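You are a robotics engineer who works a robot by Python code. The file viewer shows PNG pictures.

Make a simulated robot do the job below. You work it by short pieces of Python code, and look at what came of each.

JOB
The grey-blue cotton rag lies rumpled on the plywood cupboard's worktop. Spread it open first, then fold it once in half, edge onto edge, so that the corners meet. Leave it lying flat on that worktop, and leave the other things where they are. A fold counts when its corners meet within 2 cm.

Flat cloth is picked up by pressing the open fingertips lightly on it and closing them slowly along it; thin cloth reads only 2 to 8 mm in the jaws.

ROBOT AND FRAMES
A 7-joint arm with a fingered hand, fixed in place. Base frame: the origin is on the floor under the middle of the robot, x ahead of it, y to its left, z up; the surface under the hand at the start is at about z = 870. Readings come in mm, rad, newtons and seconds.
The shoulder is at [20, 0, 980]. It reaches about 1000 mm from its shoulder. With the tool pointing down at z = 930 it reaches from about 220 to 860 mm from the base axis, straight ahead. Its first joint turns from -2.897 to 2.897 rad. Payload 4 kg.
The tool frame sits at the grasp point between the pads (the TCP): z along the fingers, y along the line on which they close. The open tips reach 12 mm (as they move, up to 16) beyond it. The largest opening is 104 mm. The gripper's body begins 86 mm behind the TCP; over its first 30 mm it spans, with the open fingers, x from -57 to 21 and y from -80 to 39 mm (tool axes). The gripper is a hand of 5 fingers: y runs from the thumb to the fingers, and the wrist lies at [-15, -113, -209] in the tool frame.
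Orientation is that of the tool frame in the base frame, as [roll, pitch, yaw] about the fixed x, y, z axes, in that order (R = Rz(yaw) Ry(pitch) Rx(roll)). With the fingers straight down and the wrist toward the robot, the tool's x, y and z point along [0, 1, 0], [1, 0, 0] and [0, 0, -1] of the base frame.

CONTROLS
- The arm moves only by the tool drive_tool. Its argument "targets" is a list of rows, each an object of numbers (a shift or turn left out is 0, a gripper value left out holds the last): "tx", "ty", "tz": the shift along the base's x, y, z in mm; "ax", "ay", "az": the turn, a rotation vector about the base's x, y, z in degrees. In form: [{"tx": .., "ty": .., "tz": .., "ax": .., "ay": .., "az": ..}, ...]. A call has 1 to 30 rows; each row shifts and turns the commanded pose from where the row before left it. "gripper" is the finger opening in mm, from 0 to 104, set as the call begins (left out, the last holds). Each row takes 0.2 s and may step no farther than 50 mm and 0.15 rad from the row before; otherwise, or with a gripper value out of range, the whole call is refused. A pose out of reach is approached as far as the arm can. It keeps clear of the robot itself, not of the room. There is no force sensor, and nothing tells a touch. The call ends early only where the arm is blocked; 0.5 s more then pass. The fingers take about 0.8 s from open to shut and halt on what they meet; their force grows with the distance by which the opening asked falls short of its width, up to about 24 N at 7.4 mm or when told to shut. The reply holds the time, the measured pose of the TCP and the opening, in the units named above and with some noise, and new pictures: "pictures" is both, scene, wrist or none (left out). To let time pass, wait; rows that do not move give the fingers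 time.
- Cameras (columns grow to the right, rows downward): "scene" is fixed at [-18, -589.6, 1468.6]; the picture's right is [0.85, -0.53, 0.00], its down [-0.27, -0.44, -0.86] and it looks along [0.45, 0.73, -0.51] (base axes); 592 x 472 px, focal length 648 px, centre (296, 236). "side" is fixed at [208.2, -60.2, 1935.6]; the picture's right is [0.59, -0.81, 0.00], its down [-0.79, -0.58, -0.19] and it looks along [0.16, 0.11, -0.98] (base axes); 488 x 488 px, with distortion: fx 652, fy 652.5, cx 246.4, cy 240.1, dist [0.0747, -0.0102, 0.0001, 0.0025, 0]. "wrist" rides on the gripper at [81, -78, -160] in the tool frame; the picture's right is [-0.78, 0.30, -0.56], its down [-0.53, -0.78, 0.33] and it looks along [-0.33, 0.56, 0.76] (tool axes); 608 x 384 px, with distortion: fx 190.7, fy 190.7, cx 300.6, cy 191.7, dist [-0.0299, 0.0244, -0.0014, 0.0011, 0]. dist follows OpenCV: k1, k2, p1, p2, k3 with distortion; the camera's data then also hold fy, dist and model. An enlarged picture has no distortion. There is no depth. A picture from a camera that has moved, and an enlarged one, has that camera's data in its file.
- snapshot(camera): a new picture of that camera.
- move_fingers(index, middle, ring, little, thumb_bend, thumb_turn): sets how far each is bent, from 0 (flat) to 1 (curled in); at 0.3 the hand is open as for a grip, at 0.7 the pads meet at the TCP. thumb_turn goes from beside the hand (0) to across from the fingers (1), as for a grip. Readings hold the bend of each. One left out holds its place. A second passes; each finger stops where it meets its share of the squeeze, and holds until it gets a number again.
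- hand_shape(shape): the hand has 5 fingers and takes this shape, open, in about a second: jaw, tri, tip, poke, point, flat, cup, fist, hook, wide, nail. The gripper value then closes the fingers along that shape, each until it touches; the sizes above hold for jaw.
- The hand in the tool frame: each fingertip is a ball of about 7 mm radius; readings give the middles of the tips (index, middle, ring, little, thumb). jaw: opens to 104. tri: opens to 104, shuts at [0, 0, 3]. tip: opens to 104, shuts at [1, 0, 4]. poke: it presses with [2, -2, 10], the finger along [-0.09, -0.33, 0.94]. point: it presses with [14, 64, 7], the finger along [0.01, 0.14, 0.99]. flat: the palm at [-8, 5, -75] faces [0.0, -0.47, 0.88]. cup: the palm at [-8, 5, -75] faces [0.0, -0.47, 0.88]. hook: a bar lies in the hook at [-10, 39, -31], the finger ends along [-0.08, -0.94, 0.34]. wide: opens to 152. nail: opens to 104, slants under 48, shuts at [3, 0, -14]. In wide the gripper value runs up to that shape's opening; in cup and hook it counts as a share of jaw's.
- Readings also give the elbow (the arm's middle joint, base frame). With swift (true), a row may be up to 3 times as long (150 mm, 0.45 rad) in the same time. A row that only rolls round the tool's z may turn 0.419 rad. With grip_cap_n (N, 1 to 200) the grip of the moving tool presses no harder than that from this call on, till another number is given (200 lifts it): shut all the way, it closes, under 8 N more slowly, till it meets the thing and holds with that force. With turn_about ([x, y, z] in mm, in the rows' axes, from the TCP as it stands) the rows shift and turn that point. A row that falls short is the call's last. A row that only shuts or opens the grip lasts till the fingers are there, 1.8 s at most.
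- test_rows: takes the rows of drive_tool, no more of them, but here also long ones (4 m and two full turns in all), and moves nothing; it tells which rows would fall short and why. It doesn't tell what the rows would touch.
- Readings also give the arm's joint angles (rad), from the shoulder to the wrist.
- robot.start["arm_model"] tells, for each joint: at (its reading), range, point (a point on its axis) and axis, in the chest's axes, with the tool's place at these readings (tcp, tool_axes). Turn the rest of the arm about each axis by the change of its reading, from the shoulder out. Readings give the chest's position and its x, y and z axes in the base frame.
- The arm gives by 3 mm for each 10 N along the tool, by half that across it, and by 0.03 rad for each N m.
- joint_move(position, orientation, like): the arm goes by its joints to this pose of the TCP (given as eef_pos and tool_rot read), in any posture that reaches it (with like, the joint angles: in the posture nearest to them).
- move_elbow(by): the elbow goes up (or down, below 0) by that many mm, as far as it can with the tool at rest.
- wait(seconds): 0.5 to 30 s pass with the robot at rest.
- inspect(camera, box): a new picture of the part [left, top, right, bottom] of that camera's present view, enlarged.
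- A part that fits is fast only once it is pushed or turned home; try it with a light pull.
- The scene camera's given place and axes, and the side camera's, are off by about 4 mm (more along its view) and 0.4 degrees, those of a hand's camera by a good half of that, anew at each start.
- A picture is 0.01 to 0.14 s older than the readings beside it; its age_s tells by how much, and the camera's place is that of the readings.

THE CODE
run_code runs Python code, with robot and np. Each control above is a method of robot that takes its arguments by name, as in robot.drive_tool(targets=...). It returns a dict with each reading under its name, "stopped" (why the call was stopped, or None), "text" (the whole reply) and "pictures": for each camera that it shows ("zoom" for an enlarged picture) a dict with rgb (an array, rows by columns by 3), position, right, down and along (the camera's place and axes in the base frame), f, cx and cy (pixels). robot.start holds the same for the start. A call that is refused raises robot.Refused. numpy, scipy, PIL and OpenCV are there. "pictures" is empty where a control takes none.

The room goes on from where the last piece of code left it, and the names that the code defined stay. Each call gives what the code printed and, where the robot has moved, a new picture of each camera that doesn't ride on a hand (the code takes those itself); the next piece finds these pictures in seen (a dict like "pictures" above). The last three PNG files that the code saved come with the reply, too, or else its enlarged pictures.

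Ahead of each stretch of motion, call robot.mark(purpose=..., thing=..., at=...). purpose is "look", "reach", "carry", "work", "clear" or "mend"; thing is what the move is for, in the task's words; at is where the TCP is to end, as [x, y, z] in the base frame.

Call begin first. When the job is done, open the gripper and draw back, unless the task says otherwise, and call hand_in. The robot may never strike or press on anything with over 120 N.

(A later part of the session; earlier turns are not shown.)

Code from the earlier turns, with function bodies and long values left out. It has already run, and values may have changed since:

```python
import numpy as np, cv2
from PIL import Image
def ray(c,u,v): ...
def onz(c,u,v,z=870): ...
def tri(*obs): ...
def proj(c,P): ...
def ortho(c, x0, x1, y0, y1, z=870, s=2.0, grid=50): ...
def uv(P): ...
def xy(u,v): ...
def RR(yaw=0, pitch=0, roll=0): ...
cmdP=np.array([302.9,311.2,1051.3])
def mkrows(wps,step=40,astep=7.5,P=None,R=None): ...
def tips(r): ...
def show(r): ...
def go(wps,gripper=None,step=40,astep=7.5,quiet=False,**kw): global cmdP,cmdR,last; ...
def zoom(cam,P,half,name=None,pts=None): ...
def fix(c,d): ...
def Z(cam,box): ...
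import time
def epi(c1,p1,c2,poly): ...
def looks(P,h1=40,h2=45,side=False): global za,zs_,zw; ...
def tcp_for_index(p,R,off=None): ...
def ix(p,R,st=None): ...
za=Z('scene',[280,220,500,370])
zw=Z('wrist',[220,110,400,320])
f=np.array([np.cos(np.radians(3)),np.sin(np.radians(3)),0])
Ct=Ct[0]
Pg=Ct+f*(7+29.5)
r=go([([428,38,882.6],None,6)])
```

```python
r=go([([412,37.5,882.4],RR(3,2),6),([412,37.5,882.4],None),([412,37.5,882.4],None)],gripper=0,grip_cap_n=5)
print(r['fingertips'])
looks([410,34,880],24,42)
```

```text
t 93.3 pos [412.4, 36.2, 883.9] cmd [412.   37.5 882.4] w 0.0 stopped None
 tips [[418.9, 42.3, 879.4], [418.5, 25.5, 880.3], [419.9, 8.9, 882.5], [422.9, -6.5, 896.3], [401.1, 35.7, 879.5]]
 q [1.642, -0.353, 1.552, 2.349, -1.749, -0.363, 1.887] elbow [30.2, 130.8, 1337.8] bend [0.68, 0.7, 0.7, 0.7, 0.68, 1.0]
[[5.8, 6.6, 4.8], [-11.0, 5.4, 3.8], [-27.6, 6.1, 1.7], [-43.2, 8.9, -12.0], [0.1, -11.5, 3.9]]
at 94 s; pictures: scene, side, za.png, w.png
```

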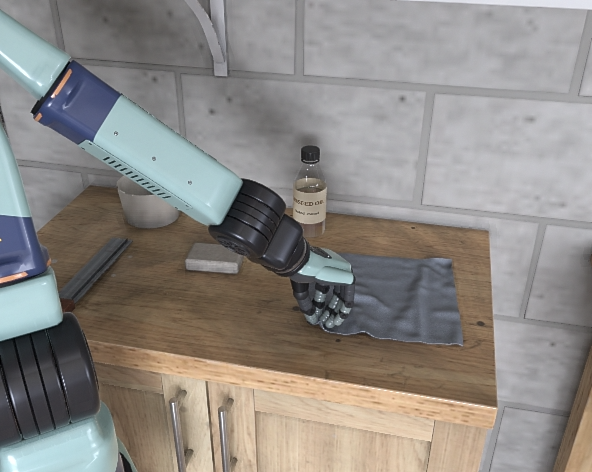

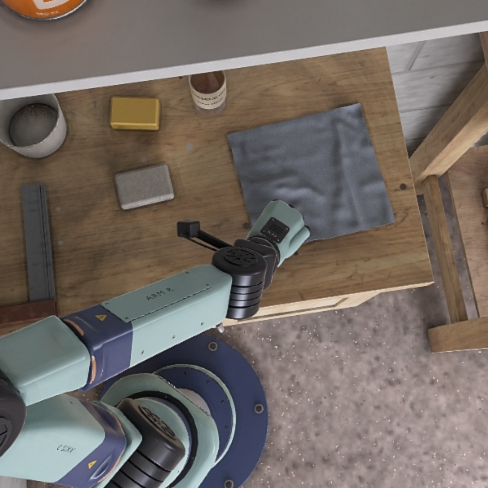

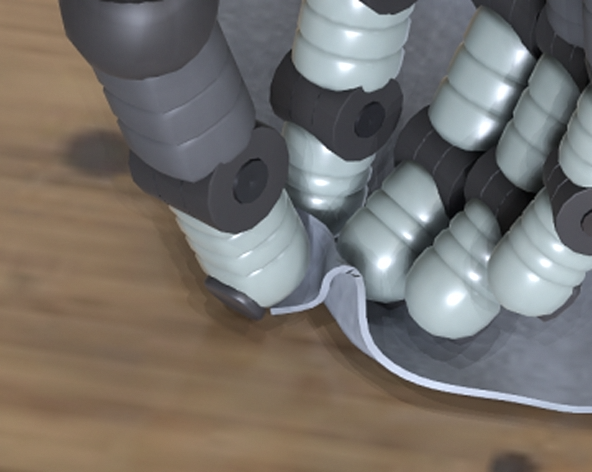

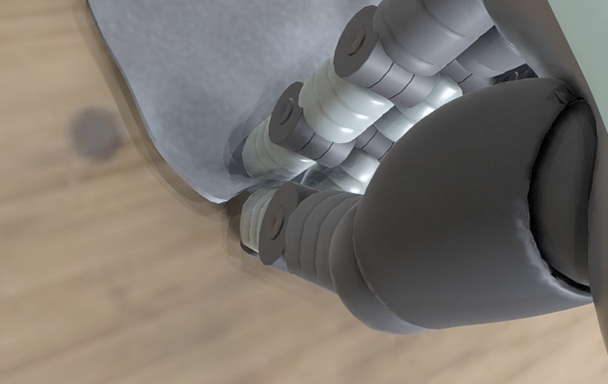

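```python
za=Z('scene',[280,220,500,370]);zs_=Z('side',[210,70,420,280])
def mask_rag(z):
    im=z['rgb'].astype(float); return ((im[...,2]-im[...,0])>2)&(im.sum(-1)>120)
Image.fromarray(za['rgb']).save('za0.png')
def corner_near(z,P,dirxy,rad=25):
    m=cv2.morphologyEx(mask_rag(z).astype(np.uint8),cv2.MORPH_OPEN,np.ones((2,2),np.uint8))
    c=proj(z,P);d=proj(z,np.array(P)+np.array([dirxy[0],dirxy[1],0])*10)-c;d/=np.linalg.norm(d)
    ys,xs=np.nonzero(m);k=np.hypot(xs-c[0],ys-c[1])<rad
    s=(xs[k]*d[0]+ys[k]*d[1]);i=np.argmax(s);return xs[k][i],ys[k][i]
Dp=onz(zs_,*corner_near(zs_,[518,198,875],(0,1)),875);Ap=onz(zs_,*corner_near(zs_,[693,45,879],(1,0)),879);Bp=onz(zs_,*corner_near(zs_,[557,-118,872],(0,-1)),872)
print(Dp,Ap,Bp)
Ps=cmdP.copy();Pe=Dp+24*np.array([np.cos(np.radians(-83)),np.sin(np.radians(-83)),0]);Pe[2]=888
def arc(Ps,Pe,h,y0,y1,ths,p0=0,p1=0):
    w=[]
    for th in ths:
        s=(1-np.cos(np.radians(th)))/2;p=Ps+(Pe-Ps)*s;p[2]+=h*np.sin(np.radians(th))
        w.append((p,RR(y0+(y1-y0)*th/180,p0+(p1-p0)*th/180),30))
    return w
wp=arc(Ps,Pe,84,3,97,range(14,99,12),2,-2)
robot.mark(purpose='work',thing='rag',at=[float(v) for v in Pe])
r=go(wp)
looks([520,50,900],85,100,side=105)
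```

```text
[511.30931189 195.89289047 875.        ] [688.65897717  46.00404756 879.        ] [ 553.62388603 -117.85647371  872.        ]
t 95.9 pos [469.1, 115.1, 968.5] cmd [470.2 114.2 968.8] w 0.0 stopped None
 tips [[465.1, 120.2, 964.8], [479.1, 109.2, 964.0], [491.5, 99.2, 967.5], [504.4, 92.2, 980.9], [464.6, 106.1, 964.0]]
 q [2.077, -0.358, 1.918, 1.901, -2.051, -1.031, 1.553] elbow [84.3, 114.9, 1332.8] bend [0.7, 0.71, 0.72, 0.72, 0.7, 1.0]
at 96 s; pictures: scene, side, za.png, w.png, zb.png
```

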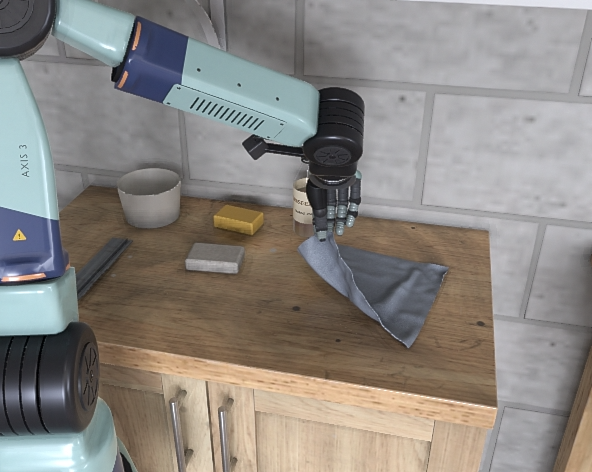

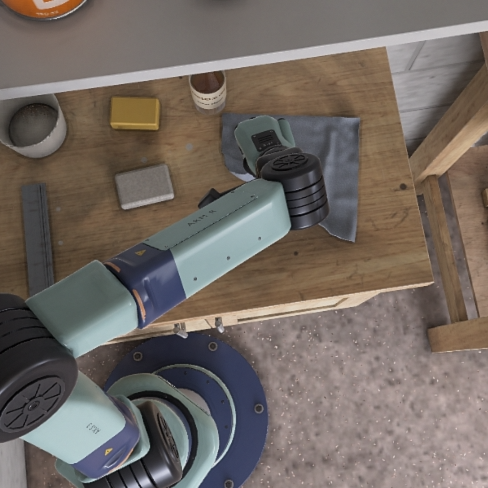

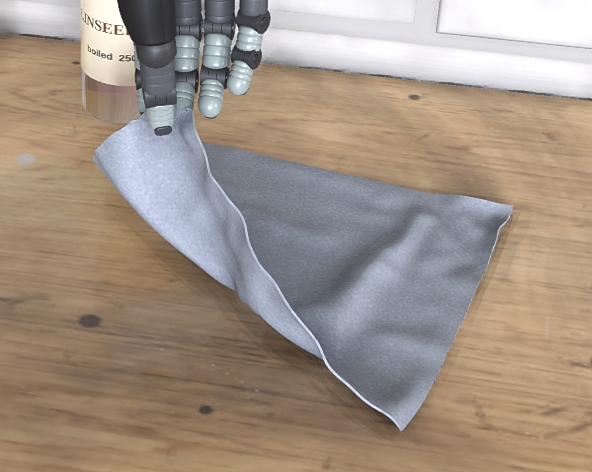

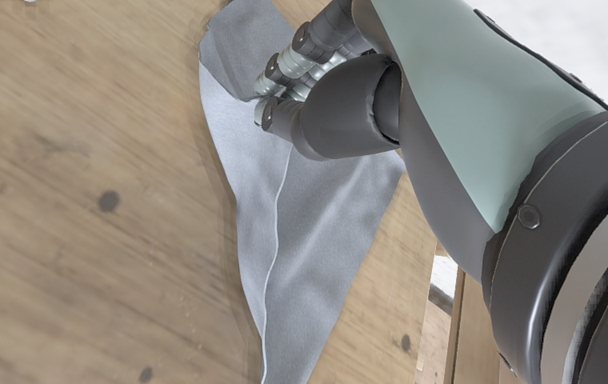

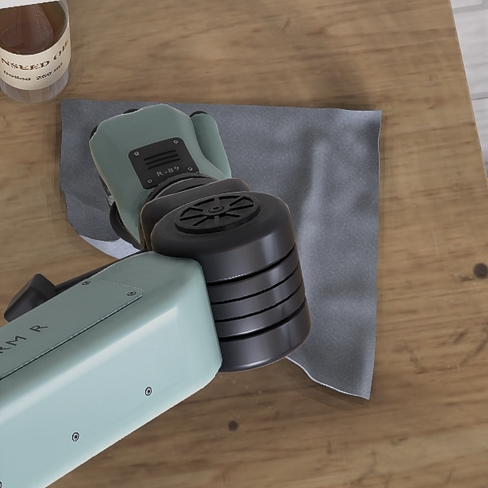

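```python
import os
print(os.cpu_count())
Dp=onz(zs_,62,100,875);Ap=tri((zs_,382,110),(za,513,207));Bp=tri((zs_,369,399),(za,403,431));print(Dp,Ap,Bp,tri((zs_,75,225),(za,94,157)))
Ap,Bp=Ap[0],Bp[0];print([uv(p) for p in (Ap,Bp,Dp)],np.degrees(np.arctan2(*(Ap-Dp)[1::-1])))
import scipy.sparse as sp
class Cloth:
    def __init__(s,W=.235,H=.214,nx=19,ny=17,c=.02,mu=.35,shear=.3,damp=4.):
        s.nx,s.ny,s.W,s.H,s.mu,s.damp=nx,ny,W,H,mu,damp
        X,Y=np.meshgrid(np.linspace(0,W,nx),np.linspace(0,H,ny),indexing='ij')
        s.x=np.stack([X.ravel(),Y.ravel(),0*X.ravel()],1);s.x0=s.x.copy();s.v=s.x*0;n=nx*ny;I=np.arange(n).reshape(nx,ny);s.I=I
        hx,hy=W/(nx-1),H/(ny-1);wx=np.ones(nx);wx[[0,-1]]=.5;wy=np.ones(ny);wy[[0,-1]]=.5
        s.m=(np.outer(wx,wy)*hx*hy).ravel()
        E=[(I[:-1,:],I[1:,:],np.tile(wy,(nx-1,1))),(I[:,:-1],I[:,1:],np.tile(wx[:,None],(1,ny-1))),(I[:-1,:-1],I[1:,1:],np.full((nx-1,ny-1),shear)),(I[1:,:-1],I[:-1,1:],np.full((nx-1,ny-1),shear))]
        a=np.concatenate([e[0].ravel() for e in E]);b=np.concatenate([e[1].ravel() for e in E]);s.k=np.concatenate([e[2].ravel() for e in E])*200.
        ne=len(a);s.D=sp.csr_matrix((np.r_[-np.ones(ne),np.ones(ne)],(np.r_[np.arange(ne),np.arange(ne)],np.r_[a,b])),shape=(ne,n));s.Dt=s.D.T.tocsr();s.L=np.linalg.norm(s.D@s.x,axis=1)
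        d2=lambda k,h: sp.diags([1,-2,1],[0,1,2],shape=(k-2,k))/h**2
        d1=lambda k,h: sp.diags([-1,1],[0,1],shape=(k-1,k))/h
        A1=sp.kron(d2(nx,hx),sp.diags(np.sqrt(wy)));A2=sp.kron(sp.diags(np.sqrt(wx)),d2(ny,hy));A3=sp.kron(d1(nx,hx),d1(ny,hy))
        s.K=((A1.T@A1+A2.T@A2+2*A3.T@A3)*hx*hy*9.81*c**3).tocsr()
        s.dt=3e-4;s.pin=None
    def run(s,T,fn=None):
        n=int(T/s.dt);dt=s.dt;mi=1/s.m[:,None]
        for i in range(n):
            d=s.D@(s.x+s.v*5e-5);l=np.sqrt((d*d).sum(1))
            F=-(s.Dt@(d*(s.k*(l-s.L)/l)[:,None]))-s.K@(s.x+s.v*5e-3)
            v=s.v+dt*(F*mi-s.damp*s.v);v[:,2]-=9.81*dt
            pen=-(s.x[:,2]/dt+v[:,2]);c=pen>0
            vt=np.hypot(v[c,0],v[c,1])+1e-12;k=np.maximum(0,1-s.mu*pen[c]/vt)
            v[c,0]*=k;v[c,1]*=k;v[c,2]+=pen[c]
            if fn is not None:
                idx,p=fn((i+1)/n);v[idx]=(p-s.x[idx])/dt
            s.v=v;s.x=s.x+dt*v
    def corners(s): return (s.x[[s.I[0,0],s.I[-1,0],s.I[-1,-1],s.I[0,-1]]]*1000).round()
    def draw(s,S=330):
        im=np.full((S,S,3),230,np.uint8);X=s.x*1000;I=s.I
        Q=np.stack([I[:-1,:-1],I[1:,:-1],I[1:,1:],I[:-1,1:]],-1).reshape(-1,4);P=X[Q]
        N=np.cross(P[:,2]-P[:,0],P[:,3]-P[:,1]);N/=np.linalg.norm(N,axis=1)[:,None]
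        for j in np.argsort(P[:,:,2].mean(1)+0.5*(N[:,2]<0)):
            sh=.35+.65*abs(N[j]@np.array([.4,.3,.87]));col=np.array([90,130,220] if N[j,2]>0 else [230,150,80])*sh
            q=np.stack([P[j,:,0]+50,S-55-P[j,:,1]],1).astype(np.int32);cv2.fillConvexPoly(im,q,col.tolist());cv2.polylines(im,[q],True,(col*.8).tolist(),1)
        cv2.rectangle(im,(50,S-55),(50+int(s.W*1000),S-55-int(s.H*1000)),(0,0,0),1)
        return im
t0=time.time();ims=[]
for c_,mu in ((.016,.35),(.022,.35),(.022,.6),(.03,.35)):
    s=Cloth(c=c_,mu=mu);i=s.I[1,1];p0=s.x[i].copy()
    def fn(t):
        th=t*np.radians(98);return [i],(p0+np.array([0,.088*(1-np.cos(th)),.084*np.sin(th)+.008*min(1,5*t)]))[None]
    s.run(1.6,fn);s.run(.4,lambda t:fn(1));ims.append(s.draw());print(c_,mu,s.corners().tolist(),time.time()-t0)
Image.fromarray(np.hstack(ims)).save('sim.png')
e=np.array([np.cos(np.radians(-40.2)),np.sin(np.radians(-40.2))]);g=np.array([-e[1],e[0]]);C00=np.array([511.3,195.9])-214*g
print('seen',[np.array([(p[:2]-C00)@e,(p[:2]-C00)@g]).round() for p in (Bp,Ap,Dp)])
```

```text
2
[537.840319   226.79490458 875.        ] (array([668. ,  31.4, 879.1]), [0.6, 0.6]) (array([486.1, -83.3, 872.5]), [0.4, 0.4]) (array([453.6, 153.5, 919.7]), [2.0, 2.0])
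[array([-66., 298.]), array([-111.,   88.]), array([-296.,  342.])] -56.33096673639371
0.016 0.35 [[5.0, 113.0, 108.0], [160.0, -25.0, 2.0], [230.0, 177.0, 0.0], [7.0, 253.0, 0.0]] 2.283493995666504
0.022 0.35 [[8.0, 115.0, 109.0], [158.0, -25.0, 1.0], [231.0, 177.0, 0.0], [10.0, 255.0, 0.0]] 4.4969682693481445
0.022 0.6 [[4.0, 114.0, 108.0], [179.0, -19.0, 17.0], [233.0, 185.0, 0.0], [6.0, 245.0, 0.0]] 7.138863801956177
0.03 0.35 [[11.0, 117.0, 109.0], [156.0, -24.0, 1.0], [233.0, 176.0, 0.0], [14.0, 260.0, 0.0]] 9.598883628845215
seen [array([161., -16.]), array([226., 189.]), array([  0., 255.])]
at 96 s; pictures: sim.png
```

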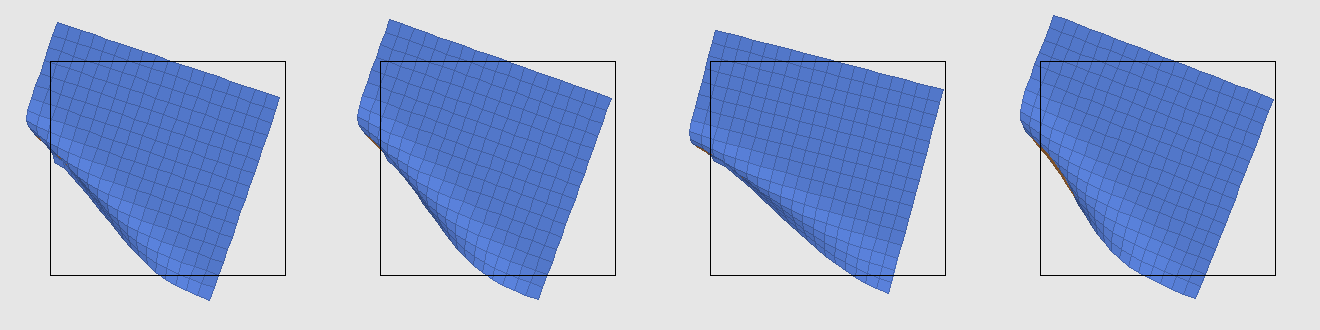

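```python
import shutil;print(shutil.which('gcc'),shutil.which('cc'),shutil.which('clang'))
try:
    import numba;print('numba')
except Exception as ex: print(ex)
def side(s,S=330):
    im=np.full((150,S,3),245,np.uint8);X=s.x*1000
    for j,col in ((0,(255,0,0)),(s.ny//2,(0,0,0)),(s.ny-1,(0,0,255))):
        q=np.stack([X[s.I[:,j],0]+50,145-X[s.I[:,j],2]],1).astype(np.int32);cv2.polylines(im,[q],False,col,1)
    return im
def midfold(c_,mu,h,T=2.,half=1,**kw):
    s=Cloth(c=c_,mu=mu,**kw);j=s.ny//2;idx=s.I[1,j-half:j+half+1];p0=s.x[idx].copy();L=s.W-2*p0[0,0];out=[]
    def P(th): return idx,p0+np.array([L*(1-np.cos(th))/2,0,h*np.sin(th)+.010*min(1,th*3)])
    for k in range(4):
        s.run(T/4,lambda t:P((k+t)/4*np.pi))
        if k==3: s.run(.3,lambda t:P(np.pi));s.run(.5)
        out.append(np.vstack([s.draw(),side(s)]))
    print(c_,mu,h,s.corners().tolist());return np.hstack(out)
ims=[midfold(.016,.4,.095),midfold(.024,.4,.095),midfold(.024,.4,.06)]
Image.fromarray(np.vstack(ims)).save('sim.png')
```

```text
None None None
No module named 'numba'
0.016 0.4 0.095 [[259.0, 0.0, 0.0], [233.0, 0.0, 0.0], [233.0, 214.0, 0.0], [259.0, 214.0, -0.0]]
0.024 0.4 0.095 [[230.0, -0.0, 0.0], [230.0, -0.0, 0.0], [230.0, 214.0, 0.0], [230.0, 214.0, 0.0]]
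0.024 0.4 0.06 [[236.0, 0.0, 0.0], [236.0, 0.0, 0.0], [236.0, 214.0, 0.0], [236.0, 214.0, 0.0]]
at 96 s; pictures: sim.png
```

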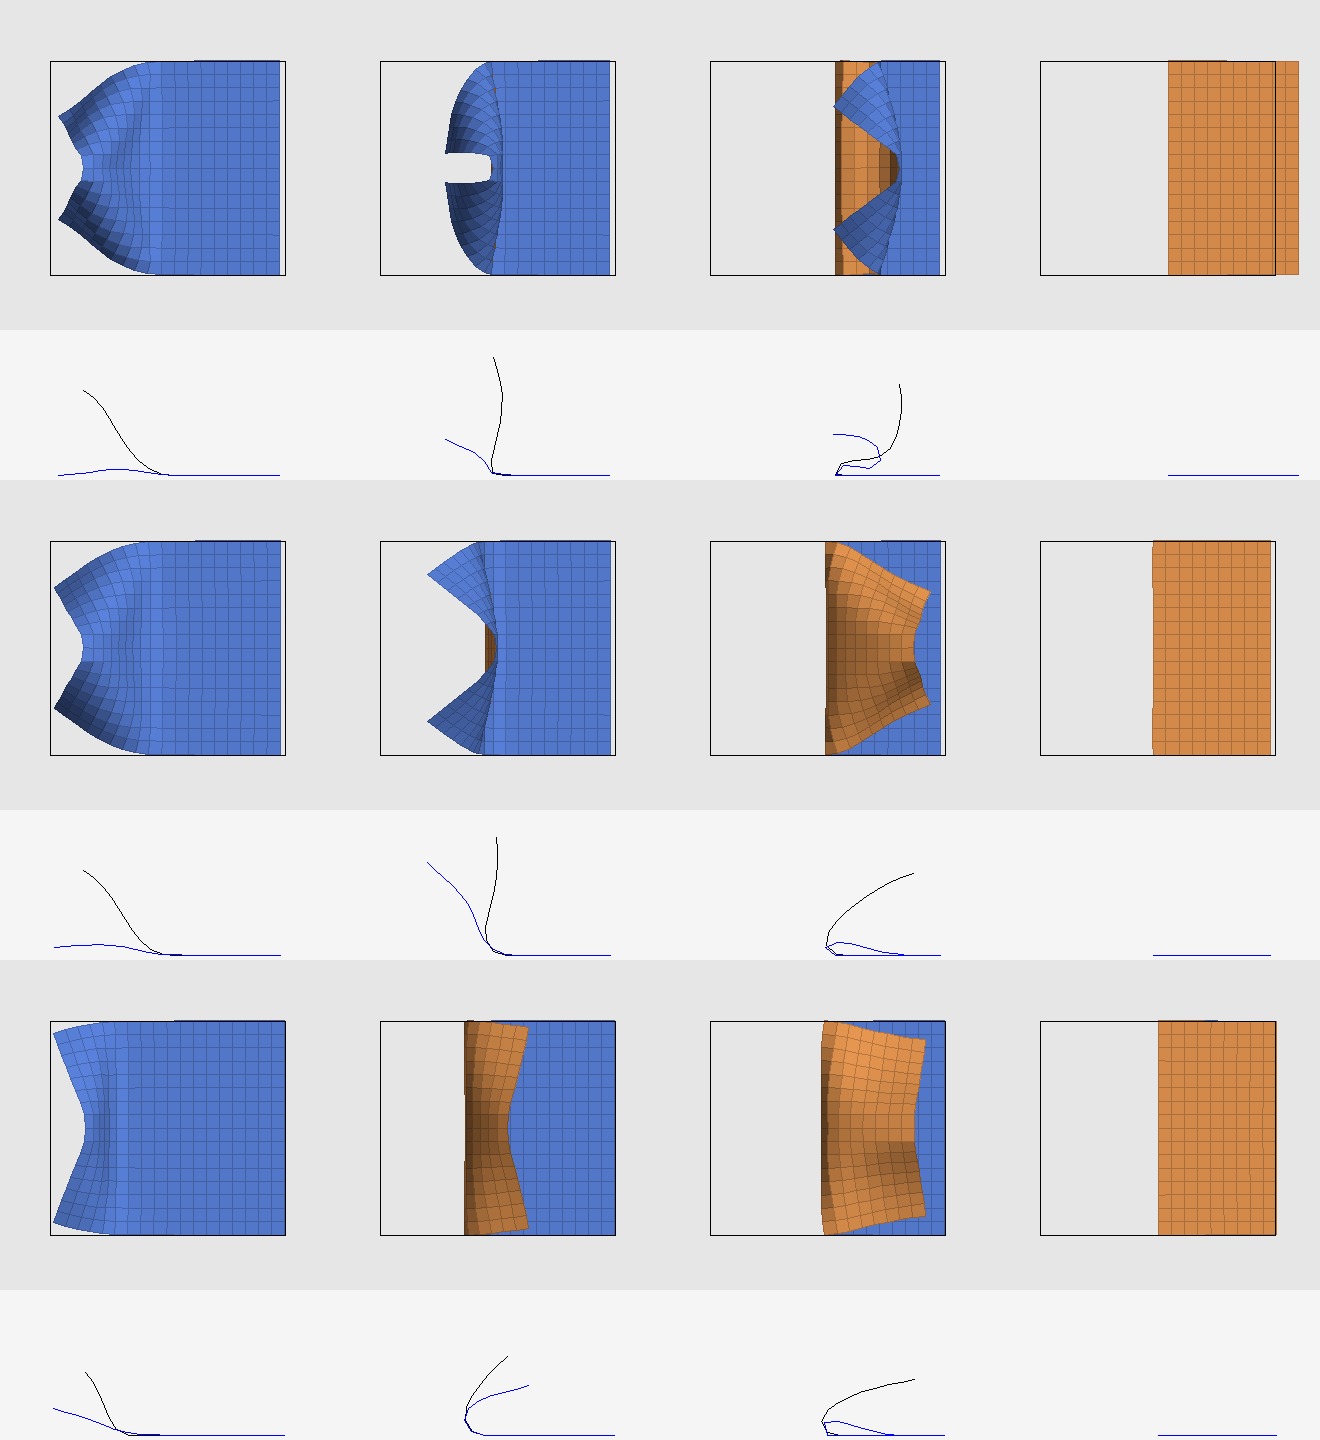

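```python
def dogear(c_,d,nx=19,ny=17):
    s=Cloth(c=c_,mu=.5,nx=nx,ny=ny);n=np.array([1,1,0])/np.sqrt(2);q=s.x0@n;r_=.005
    a=d+np.pi*r_/2-q   # arc length past start of bend
    k=a>0;th=np.minimum(a[k]/r_,np.pi);rest=np.maximum(a[k]-np.pi*r_,0)
    s.x[k]+=np.outer(a[k]-r_*np.sin(th)+rest,n);s.x[k,2]=r_*(1-np.cos(th));s.damp=30
    s.run(1.2);return (s.x[0]@n*1000).round(),(s.x[0,2]*1000).round(),(s.x[:,2].max()*1000).round()
for c_ in (.010,.013,.016,.02,.024):
    print(c_,[dogear(c_,d) for d in (.02,.03,.04,.05)])
# height of the left hem's bend and of corner B in the present hold
for c_ in (.010,.013,.016,.022):
    s=Cloth(c=c_,mu=.4);i=s.I[1,1];p0=s.x[i].copy()
    s.run(1.6,fn);s.run(.4,lambda t:fn(1));print(c_,s.corners().tolist(),(s.x[s.I[0,::2]]*1000).round().tolist())
P_=np.array([453.6,153.5]);print((P_-C00)@e,(P_-C00)@g,50)
```

```text
0.01 [(np.float64(-0.0), np.float64(-0.0), np.float64(0.0)), (np.float64(-0.0), np.float64(0.0), np.float64(0.0)), (np.float64(-0.0), np.float64(0.0), np.float64(0.0)), (np.float64(-0.0), np.float64(0.0), np.float64(0.0))]
0.013 [(np.float64(-0.0), np.float64(0.0), np.float64(0.0)), (np.float64(-0.0), np.float64(0.0), np.float64(0.0)), (np.float64(-0.0), np.float64(0.0), np.float64(0.0)), (np.float64(-0.0), np.float64(-0.0), np.float64(0.0))]
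0.016 [(np.float64(-0.0), np.float64(0.0), np.float64(0.0)), (np.float64(-0.0), np.float64(0.0), np.float64(0.0)), (np.float64(-0.0), np.float64(0.0), np.float64(0.0)), (np.float64(-0.0), np.float64(0.0), np.float64(0.0))]
0.02 [(np.float64(-0.0), np.float64(0.0), np.float64(0.0)), (np.float64(-0.0), np.float64(0.0), np.float64(0.0)), (np.float64(-0.0), np.float64(0.0), np.float64(0.0)), (np.float64(-0.0), np.float64(-0.0), np.float64(0.0))]
0.024 [(np.float64(-0.0), np.float64(-0.0), np.float64(0.0)), (np.float64(-0.0), np.float64(0.0), np.float64(0.0)), (np.float64(-0.0), np.float64(0.0), np.float64(0.0)), (np.float64(-0.0), np.float64(0.0), np.float64(0.0))]
0.01 [[-3.0, 110.0, 99.0], [167.0, -24.0, 7.0], [230.0, 180.0, 0.0], [5.0, 248.0, 0.0]] [[-3.0, 110.0, 99.0], [1.0, 126.0, 84.0], [-8.0, 133.0, 59.0], [-17.0, 139.0, 35.0], [-24.0, 148.0, 11.0], [-18.0, 171.0, -0.0], [-11.0, 197.0, 0.0], [-3.0, 222.0, 0.0], [5.0, 248.0, 0.0]]
0.013 [[3.0, 112.0, 107.0], [165.0, -24.0, 4.0], [230.0, 179.0, 0.0], [6.0, 249.0, 0.0]] [[3.0, 112.0, 107.0], [-0.0, 124.0, 84.0], [-8.0, 133.0, 60.0], [-17.0, 140.0, 36.0], [-24.0, 150.0, 12.0], [-18.0, 173.0, 0.0], [-10.0, 198.0, 0.0], [-2.0, 224.0, 0.0], [6.0, 249.0, 0.0]]
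0.016 [[4.0, 112.0, 108.0], [164.0, -24.0, 4.0], [231.0, 179.0, 0.0], [7.0, 251.0, 0.0]] [[4.0, 112.0, 108.0], [-1.0, 124.0, 84.0], [-9.0, 133.0, 60.0], [-18.0, 141.0, 36.0], [-23.0, 152.0, 12.0], [-18.0, 174.0, 0.0], [-10.0, 200.0, 0.0], [-2.0, 225.0, 0.0], [7.0, 251.0, 0.0]]
0.022 [[7.0, 115.0, 109.0], [162.0, -24.0, 3.0], [232.0, 179.0, 0.0], [9.0, 253.0, 0.0]] [[7.0, 115.0, 109.0], [-0.0, 125.0, 85.0], [-9.0, 133.0, 61.0], [-18.0, 142.0, 37.0], [-22.0, 155.0, 14.0], [-17.0, 177.0, 1.0], [-8.0, 202.0, 0.0], [0.0, 228.0, 0.0], [9.0, 253.0, 0.0]]
-16.70362489272334 144.37213980421922 50
at 96 s; pictures: none, as the robot has not moved
```

```python
def midfold2(c_,h,long=False,T=2.5,mu=.45,clamp='pt',pw=1.,off=0,draw=True,pit=0,V=0):
    kw=dict(W=.214,H=.235,nx=17,ny=19) if long else {}
    s=Cloth(c=c_,mu=mu,**kw);j=s.ny//2+off
    if clamp=='pt': idx=s.I[1,j:j+1]
    elif clamp=='line': idx=s.I[1,j-1:j+2]
    else: idx=np.r_[s.I[1,j-1:j+2],s.I[0,j]]
    p0=s.x[idx].copy();L=s.W-2*s.x[s.I[1,j],0];out=[];hx=s.W/(s.nx-1)
    def P(th):
        p=p0+np.array([L*(1-np.cos(th))/2,0,h*max(np.sin(th),0)**pw+.010*min(1,th*3)]);k=min(1,th*4)
        if clamp!='pt':
            p[[0,2],0]-=hx*np.sin(V*k);p[[0,2],1]=p[1,1]+np.array([-1,1])*(p0[2,1]-p0[1,1])*np.cos(V*k)
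        if clamp=='vert':
            a=k*np.pi/2+pit*th/np.pi;p[3]=p[1]+hx*np.array([-np.cos(a),0,np.sin(a)])
        return idx,p
    for k in range(4):
        s.run(T/4,lambda t:P((k+t)/4*np.pi))
        if k==3: s.run(.2,lambda t:P(np.pi));s.run(.4)
        if draw: out.append(s.draw())
    c=s.corners();err=[c[0,:2]-c[1,:2],c[3,:2]-c[2,:2]]
    print(c_,h,'long' if long else 'short',clamp,V,[v.tolist() for v in err],'base shift',c[1,:2]-[s.W*1000,0]);return np.hstack(out) if draw else None
t0=time.time();ims=[]
for long in (False,True):
    for c_ in (.010,.013,.017):
        for h in (.045,.07,.095):
            im=midfold2(c_,h,long); 
            if long: ims.append(cv2.resize(im,None,fx=.5,fy=.5,interpolation=cv2.INTER_AREA))
Image.fromarray(np.vstack(ims)).save('sim.png');print(time.time()-t0)
```

```text
0.01 0.045 short pt 0 [[-26.0, 0.0], [-26.0, 0.0]] base shift [1. 0.]
0.01 0.07 short pt 0 [[-38.0, 0.0], [-38.0, 0.0]] base shift [ 0. -0.]
0.01 0.095 short pt 0 [[-25.0, -3.0], [-53.0, -6.0]] base shift [-11.  -0.]
0.013 0.045 short pt 0 [[-1.0, 0.0], [-1.0, 0.0]] base shift [1. 0.]
0.013 0.07 short pt 0 [[12.0, 0.0], [12.0, 0.0]] base shift [ 0. -0.]
0.013 0.095 short pt 0 [[0.0, 0.0], [26.0, -1.0]] base shift [-9.  2.]
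0.017 0.045 short pt 0 [[0.0, 0.0], [0.0, 0.0]] base shift [1. 0.]
0.017 0.07 short pt 0 [[0.0, 0.0], [0.0, 0.0]] base shift [2. 0.]
0.017 0.095 short pt 0 [[26.0, 0.0], [26.0, 0.0]] base shift [-1.  0.]
0.01 0.045 long pt 0 [[-26.0, 0.0], [-26.0, 0.0]] base shift [1. 0.]
0.01 0.07 long pt 0 [[-27.0, 3.0], [-10.0, -15.0]] base shift [-5.  4.]
0.01 0.095 long pt 0 [[-30.0, 5.0], [-22.0, -13.0]] base shift [-9.  6.]
0.013 0.045 long pt 0 [[0.0, 0.0], [0.0, 0.0]] base shift [2. 0.]
0.013 0.07 long pt 0 [[0.0, 0.0], [0.0, 0.0]] base shift [4. 0.]
0.013 0.095 long pt 0 [[-68.0, 15.0], [1.0, 5.0]] base shift [-11.   1.]
0.017 0.045 long pt 0 [[0.0, 0.0], [0.0, 0.0]] base shift [1. 0.]
0.017 0.07 long pt 0 [[0.0, 0.0], [0.0, 0.0]] base shift [3. 0.]
0.017 0.095 long pt 0 [[-1.0, -1.0], [0.0, 0.0]] base shift [-10.   5.]
79.46225786209106
at 96 s; pictures: sim.png
```

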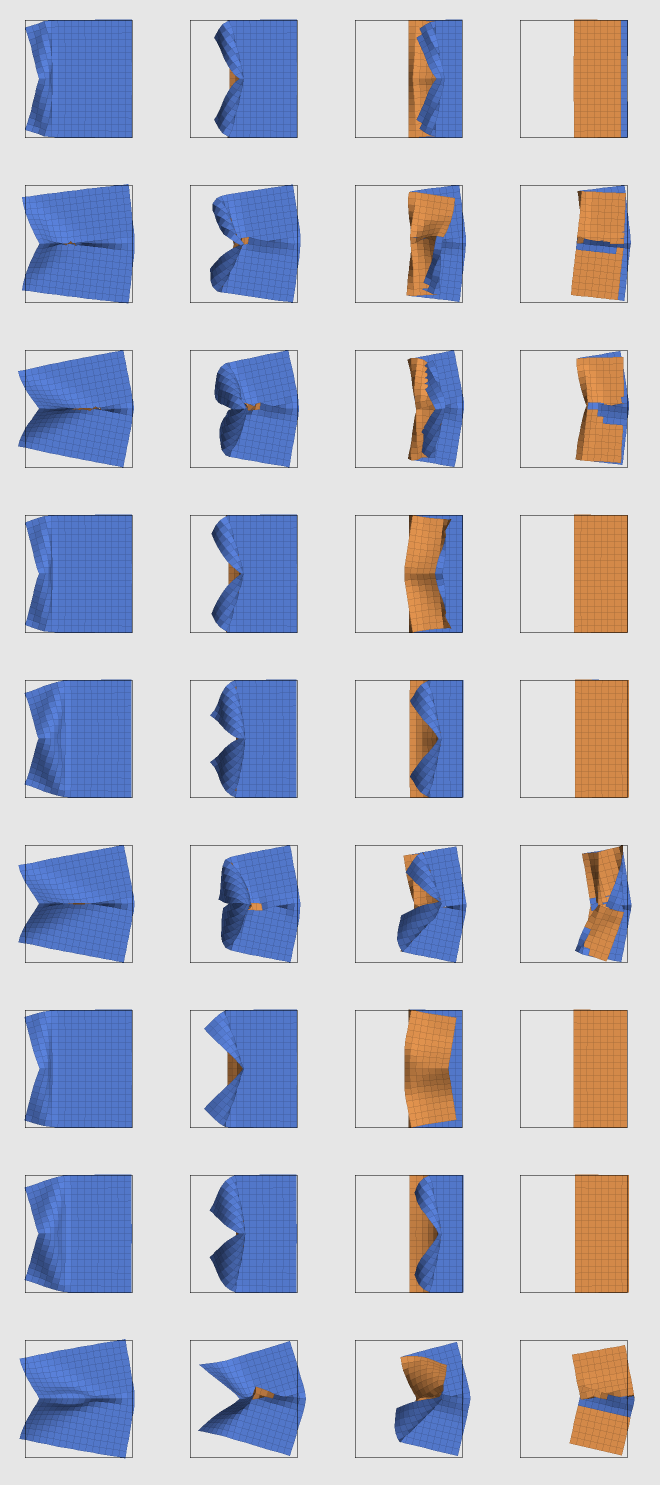

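```python
from scipy.spatial import cKDTree
def cr(a,b): return np.stack([a[...,1]*b[...,2]-a[...,2]*b[...,1],a[...,2]*b[...,0]-a[...,0]*b[...,2],a[...,0]*b[...,1]-a[...,1]*b[...,0]],-1)
def dot(a,b): return np.einsum('...i,...i->...',a,b)
def unit(a): return a/np.sqrt(dot(a,a)+1e-18)[...,None]
class Cloth2(Cloth):
    def __init__(s,c=.015,mf=0.,mucc=.7,**kw):
        super().__init__(c=c,**kw);nx,ny,I=s.nx,s.ny,s.I;hx,hy=s.W/(nx-1),s.H/(ny-1);n=nx*ny
        d1=lambda k,h: sp.diags([-1,1],[0,1],shape=(k-1,k))/h
        A3=sp.kron(d1(nx,hx),d1(ny,hy));s.K=(2*A3.T@A3*hx*hy*9.81*c**3).tocsr()
        T=[]
        for i in range(nx):
            for j in range(ny):
                if 0<i<nx-1: T.append((I[i-1,j],I[i,j],I[i+1,j],I[i,max(j-1,0)],I[i,min(j+1,ny-1)],hx,hy*(.5 if j in(0,ny-1) else 1)))
                if 0<j<ny-1: T.append((I[i,j-1],I[i,j],I[i,j+1],I[max(i-1,0),j],I[min(i+1,nx-1),j],hy,hx*(.5 if i in(0,nx-1) else 1)))
        T=np.array(T);s.a,s.b,s.c,s.d,s.e=T[:,:5].astype(int).T;s.h=T[:,5];s.kb=9.81*c**3*T[:,6]/s.h;s.mf=9.81*mf*T[:,6];m=len(T);ar=np.arange(m)
        M=lambda p,q: sp.csr_matrix((np.r_[np.ones(m),-np.ones(m)],(np.r_[ar,ar],np.r_[p,q])),shape=(m,n))
        s.E1,s.E2,s.ET=M(s.b,s.a),M(s.c,s.b),M(s.e,s.d);s.E1t,s.E2t=s.E1.T.tocsr(),s.E2.T.tocsr();s.th=np.zeros(m);s.z=np.zeros(m)
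        s.Q=np.stack([I[:-1,:-1],I[1:,:-1],I[1:,1:],I[:-1,1:]],-1).reshape(-1,4);s.far=np.abs(s.x0[:,None,:]-s.x0[s.Q].mean(1)[None]).max(-1)>1.2*max(hx,hy)
        s.sg=np.zeros(s.far.shape,np.int8);s.mucc=mucc;s.cnt=0;s.hm=hx
    def pairs(s):
        P=s.x[s.Q];C=P.mean(1);N=unit(cr(P[:,2]-P[:,0],P[:,3]-P[:,1]));U_=(P[:,1]+P[:,2]-P[:,0]-P[:,3])/2;V_=(P[:,2]+P[:,3]-P[:,0]-P[:,1])/2
        m=cKDTree(s.x).sparse_distance_matrix(cKDTree(C),.013,output_type='ndarray');i,j=m['i'],m['j'];k=s.far[i,j];i,j=i[k],j[k]
        d=s.x[i]-C[j];dn=dot(d,N[j]);old=s.sg[i,j];u=dot(d,U_[j])/dot(U_,U_)[j];v=dot(d,V_[j])/dot(V_,V_)[j];ins=(abs(u)<.55)&(abs(v)<.55)
        sg=np.where((old!=0)&ins&(abs(dn)<.004),old,np.sign(dn)).astype(np.int8);s.sg[:]=0;s.sg[i,j]=sg
        k=ins&(abs(dn)<.006);i,j,u,v,sg=i[k],j[k],np.clip(u[k]+.5,0,1),np.clip(v[k]+.5,0,1),sg[k];q=len(i)
        if q==0: s.G=None;return
        w=np.stack([np.ones(q),-(1-u)*(1-v),-u*(1-v),-u*v,-(1-u)*v],1);cols=np.c_[i,s.Q[j]]
        s.G=sp.csr_matrix((w.ravel(),cols.ravel(),np.arange(q+1)*5),shape=(q,len(s.x)));s.Gt=s.G.T;s.Nn=N[j]*sg[:,None]
    def run(s,T,fn=None):
        n=int(T/s.dt);dt=s.dt;mi=1/s.m[:,None];m0=s.m.min()
        for it in range(n):
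            if s.cnt%10==0: s.pairs()
            s.cnt+=1
            d=s.D@(s.x+s.v*5e-5);l=np.sqrt(dot(d,d))
            F=-(s.Dt@(d*(s.k*(l-s.L)/l)[:,None]))-s.K@(s.x+s.v*5e-3)
            e1,e2=unit(s.E1@s.x),unit(s.E2@s.x);t=unit(s.ET@s.x);n1,n2=unit(cr(t,e1)),unit(cr(t,e2))
            th=np.arctan2(dot(cr(n1,n2),t),dot(n1,n2));dth=(th-s.th+np.pi)%(2*np.pi)-np.pi;s.th=s.th+dth
            s.z=np.clip(s.z+4*s.kb*dth,-s.mf,s.mf)
            M=(s.kb*(s.th+4*np.sign(s.th)*np.maximum(abs(s.th)-2.6,0)+4e-3*dth/dt)+s.z)/s.h
            F+=s.E1t@(n1*M[:,None])-s.E2t@(n2*M[:,None])
            if s.G is not None:
                gap=dot(s.G@s.x,s.Nn);rv=s.G@s.v;vn=dot(rv,s.Nn);fnn=np.where(gap<.002,np.maximum(0,m0*(1.5e5*np.minimum(.002-gap,.003)-200*vn)),0)
                vt=rv-vn[:,None]*s.Nn;sv=np.sqrt(dot(vt,vt))+1e-9;ft=np.minimum(s.mucc*fnn/sv,.4*m0/dt)
                F+=s.Gt@(s.Nn*fnn[:,None]-vt*ft[:,None])
            v=s.v+dt*(F*mi-s.damp*s.v);v[:,2]-=9.81*dt
            pen=-(s.x[:,2]/dt+v[:,2]);c=pen>0
            vt=np.hypot(v[c,0],v[c,1])+1e-12;k=np.maximum(0,1-s.mu*pen[c]/vt)
            v[c,0]*=k;v[c,1]*=k;v[c,2]+=pen[c]
            if fn is not None:
                idx,p=fn((it+1)/n);v[idx]=(p-s.x[idx])/dt
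            s.v=v;s.x=s.x+dt*v
def midfold3(c_,h,mf=0,long=True,T=2.5,mu=.45,clamp='pt',pw=1.,off=0,pit=0,V=0,over=0,nf=4):
    kw=dict(W=.214,H=.235,nx=17,ny=19) if long else {}
    s=Cloth2(c=c_,mu=mu,mf=mf,**kw);j=s.ny//2+off
    idx={'pt':s.I[1,j:j+1],'line':s.I[1,j-1:j+2],'vert':np.r_[s.I[1,j-1:j+2],s.I[0,j]]}[clamp]
    p0=s.x[idx].copy();L=s.W-2*s.x[s.I[1,j],0]+over;out=[];hx=s.W/(s.nx-1)
    def P(th):
        p=p0+np.array([L*(1-np.cos(th))/2,0,h*max(np.sin(th),0)**pw+.012*min(1,th*3)]);k=min(1,th*3)
        if clamp!='pt':
            p[[0,2],0]-=hx*np.sin(V*k);p[[0,2],1]=p[1,1]+np.array([-1,1])*(p0[2,1]-p0[1,1])*np.cos(V*k)
        if clamp=='vert':
            a=k*np.pi/2+pit*th/np.pi;p[3]=p[1]+hx*np.array([-np.cos(a),0,np.sin(a)])
        return idx,p
    for k in range(nf):
        s.run(T/nf,lambda t:P((k+t)/nf*np.pi));out.append(s.draw())
    s.run(.2,lambda t:P(np.pi));s.run(.4);out.append(s.draw())
    c=s.corners();err=[c[0]-c[1],c[3]-c[2]]
    print(c_,mf,h,'long' if long else 'short',clamp,V,[v.tolist() for v in err],'base',c[1,:2]-[s.W*1000,0],'top',(s.x[:,2].max()*1000).round());return cv2.resize(np.hstack(out),None,fx=.6,fy=.6,interpolation=cv2.INTER_AREA)
t0=time.time();ims=[]
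for c_,mf in ((.012,0),(.017,0),(.014,1e-4)):
    for h in (.035,.065): ims.append(midfold3(c_,h,mf))
Image.fromarray(np.vstack(ims)).save('sim.png');print(time.time()-t0)
```

```text
0.012 0 0.035 long pt 0 [[-1.0, 0.0, 2.0], [-1.0, 0.0, 2.0]] base [0. 0.] top 5.0
0.012 0 0.065 long pt 0 [[-26.0, 4.0, 2.0], [-26.0, -4.0, 2.0]] base [-1.  0.] top 26.0
0.017 0 0.035 long pt 0 [[0.0, 0.0, 2.0], [0.0, 0.0, 2.0]] base [ 0. -0.] top 14.0
0.017 0 0.065 long pt 0 [[17.0, 0.0, 0.0], [17.0, 0.0, 0.0]] base [-1. -0.] top 12.0
0.014 0.0001 0.035 long pt 0 [[-2.0, 0.0, 2.0], [-2.0, 0.0, 2.0]] base [ 0. -0.] top 9.0
0.014 0.0001 0.065 long pt 0 [[3.0, 0.0, 2.0], [3.0, 0.0, 2.0]] base [0. 0.] top 12.0
96.07709336280823
at 96 s; pictures: sim.png
```

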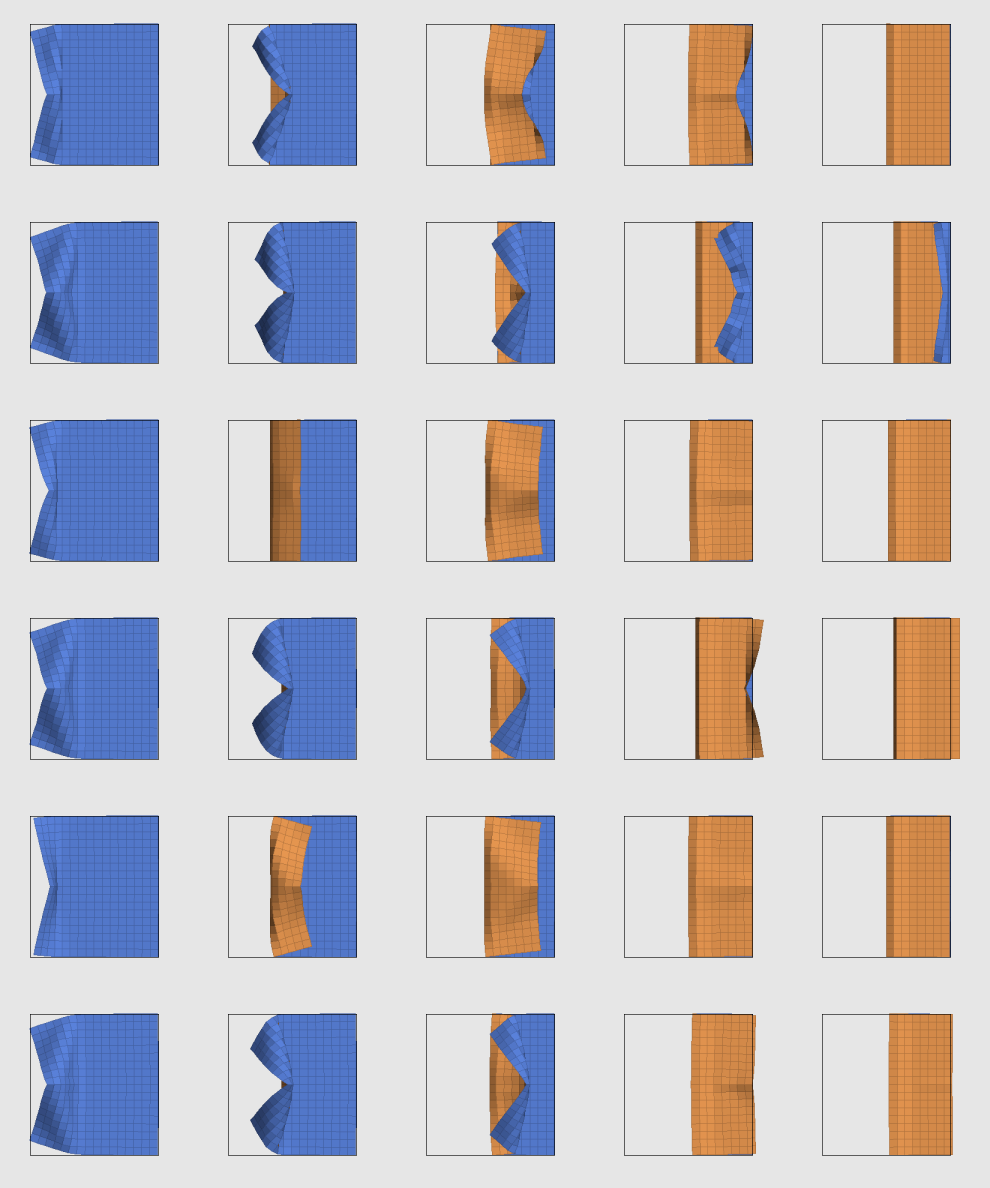

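```python
t0=time.time();ims=[]
for c_,mf,h,cl,V_,off in ((.014,1e-4,.035,'vert',.5,0),(.014,1e-4,.022,'vert',.5,0),(.014,1e-4,.035,'vert',0,0),(.014,1e-4,.035,'pt',0,1),(.012,0,.025,'vert',.5,0),(.011,1e-4,.025,'pt',0,0)):
    ims.append(midfold3(c_,h,mf,clamp=cl,V=V_,off=off))
Image.fromarray(np.vstack(ims)).save('sim.png');print(time.time()-t0)
import copy
s0=Cloth2(c=.015,mf=8e-5,mu=.4);i=s0.I[1,1];p0=s0.x[i].copy();s0.run(1.6,fn);s0.run(.3,lambda t:fn(1));print(s0.corners().tolist())
tob=lambda q:(C00+np.asarray(q)[...,:1]*e+np.asarray(q)[...,1:2]*g).round()
print(tob(s0.corners()).tolist(),tob(s0.x[i]*1000))
```

```text
0.014 0.0001 0.035 long vert 0.5 [[12.0, 0.0, 1.0], [12.0, 0.0, 1.0]] base [-9. -0.] top 13.0
0.014 0.0001 0.022 long vert 0.5 [[10.0, 0.0, 2.0], [10.0, 0.0, 2.0]] base [-7. -0.] top 13.0
0.014 0.0001 0.035 long vert 0 [[0.0, 0.0, 2.0], [0.0, 0.0, 2.0]] base [ 0. -0.] top 8.0
0.014 0.0001 0.035 long pt 0 [[-2.0, 0.0, 3.0], [-2.0, 0.0, 3.0]] base [ 0. -0.] top 9.0
0.012 0 0.025 long vert 0.5 [[12.0, 0.0, 0.0], [12.0, 0.0, 0.0]] base [-6. -0.] top 13.0
0.011 0.0001 0.025 long pt 0 [[-2.0, 0.0, 2.0], [-2.0, 0.0, 2.0]] base [ 0. -0.] top 6.0
95.86553454399109
[[4.0, 113.0, 108.0], [164.0, -24.0, 3.0], [231.0, 179.0, 0.0], [7.0, 251.0, 0.0]]
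[[449.0, 116.0], [483.0, -92.0], [665.0, 20.0], [541.0, 220.0]] [456. 111.]
at 96 s; pictures: sim.png
```

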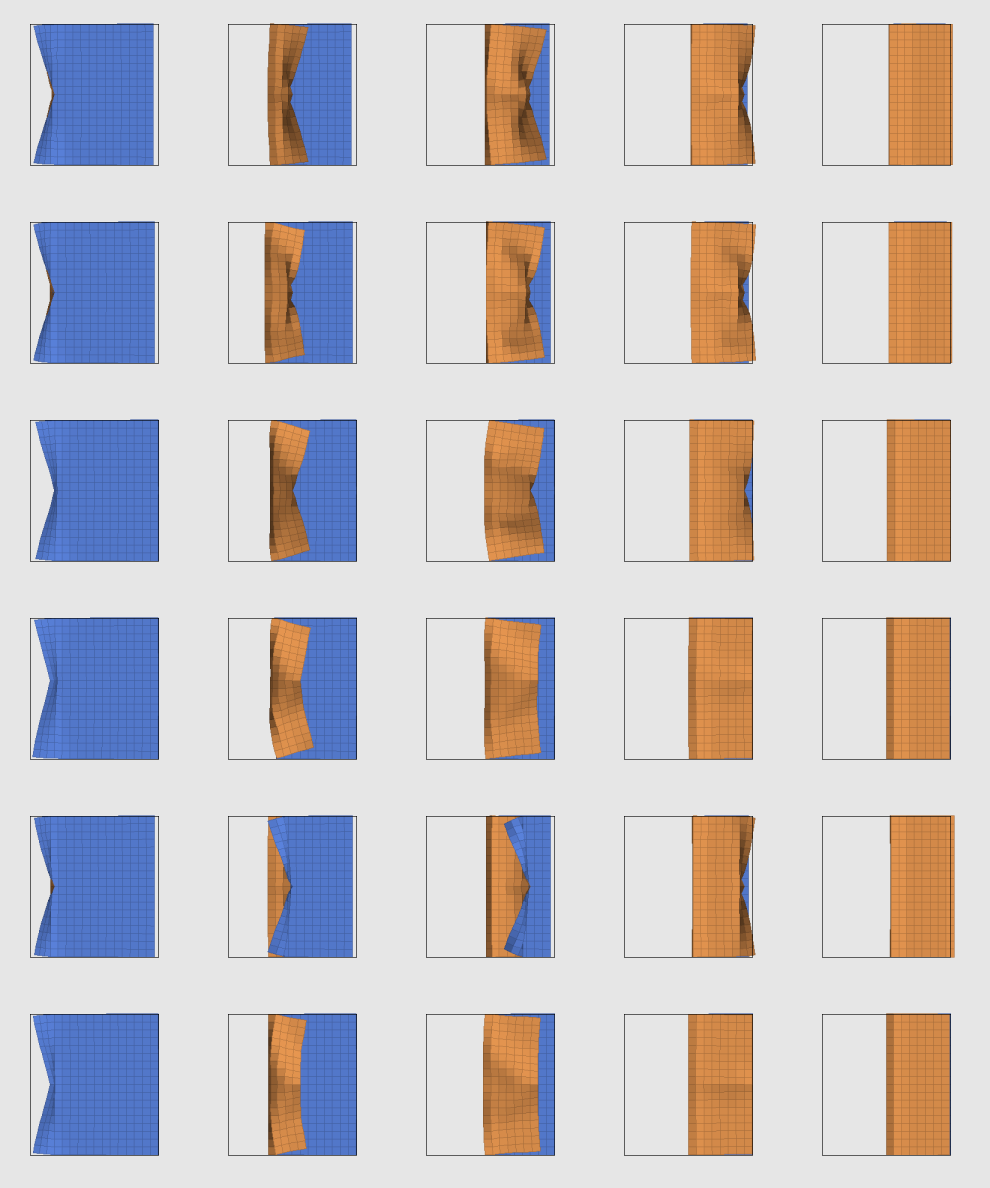

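```python
wp=[([436,112,960],RR(38,0),24),([402,108,932],RR(18,0),24),([378,102,903],RR(2,0),22),([360,96,890],RR(-4,0),14),([340,86,886],RR(-6,0),12)]
rows,_,_=mkrows([w[:2] for w in wp],step=400,astep=90)
print(robot.test_rows(targets=rows)['text'])
robot.mark(purpose='mend',thing='rag',at=[340,86,886])
r=go(wp)
za=Z('scene',[225,210,465,370]);zs_=Z('side',[170,80,390,300]);zw=Z('wrist',[220,110,400,320])
Image.fromarray(za['rgb']).save('za.png');Image.fromarray(zs_['rgb']).save('zb.png');Image.fromarray((255*(zw['rgb']/255.)**0.7).astype(np.uint8)).resize((1216,768),Image.BICUBIC).save('w.png')
```

```text
every row is in reach
fingertips at the last pose, as now bent (base frame): [[343.0, 91.0, 881.0], [340.0, 73.0, 881.0], [338.0, 58.0, 885.0], [338.0, 43.0, 898.0], [331.0, 85.0, 881.0]]
t 99.0 pos [340.8, 87.0, 885.9] cmd [340.  86. 886.] w 0.0 stopped None
 tips [[343.3, 93.1, 882.2], [340.7, 75.3, 881.4], [338.2, 59.7, 885.0], [338.5, 45.0, 898.4], [330.8, 86.4, 881.4]]
 q [1.161, -0.717, 1.229, 2.468, -1.969, -0.52, 2.508] elbow [-80.6, 229.6, 1265.8] bend [0.7, 0.71, 0.72, 0.72, 0.7, 1.0]
at 99 s; pictures: scene, side, za.png, zb.png, w.png
```

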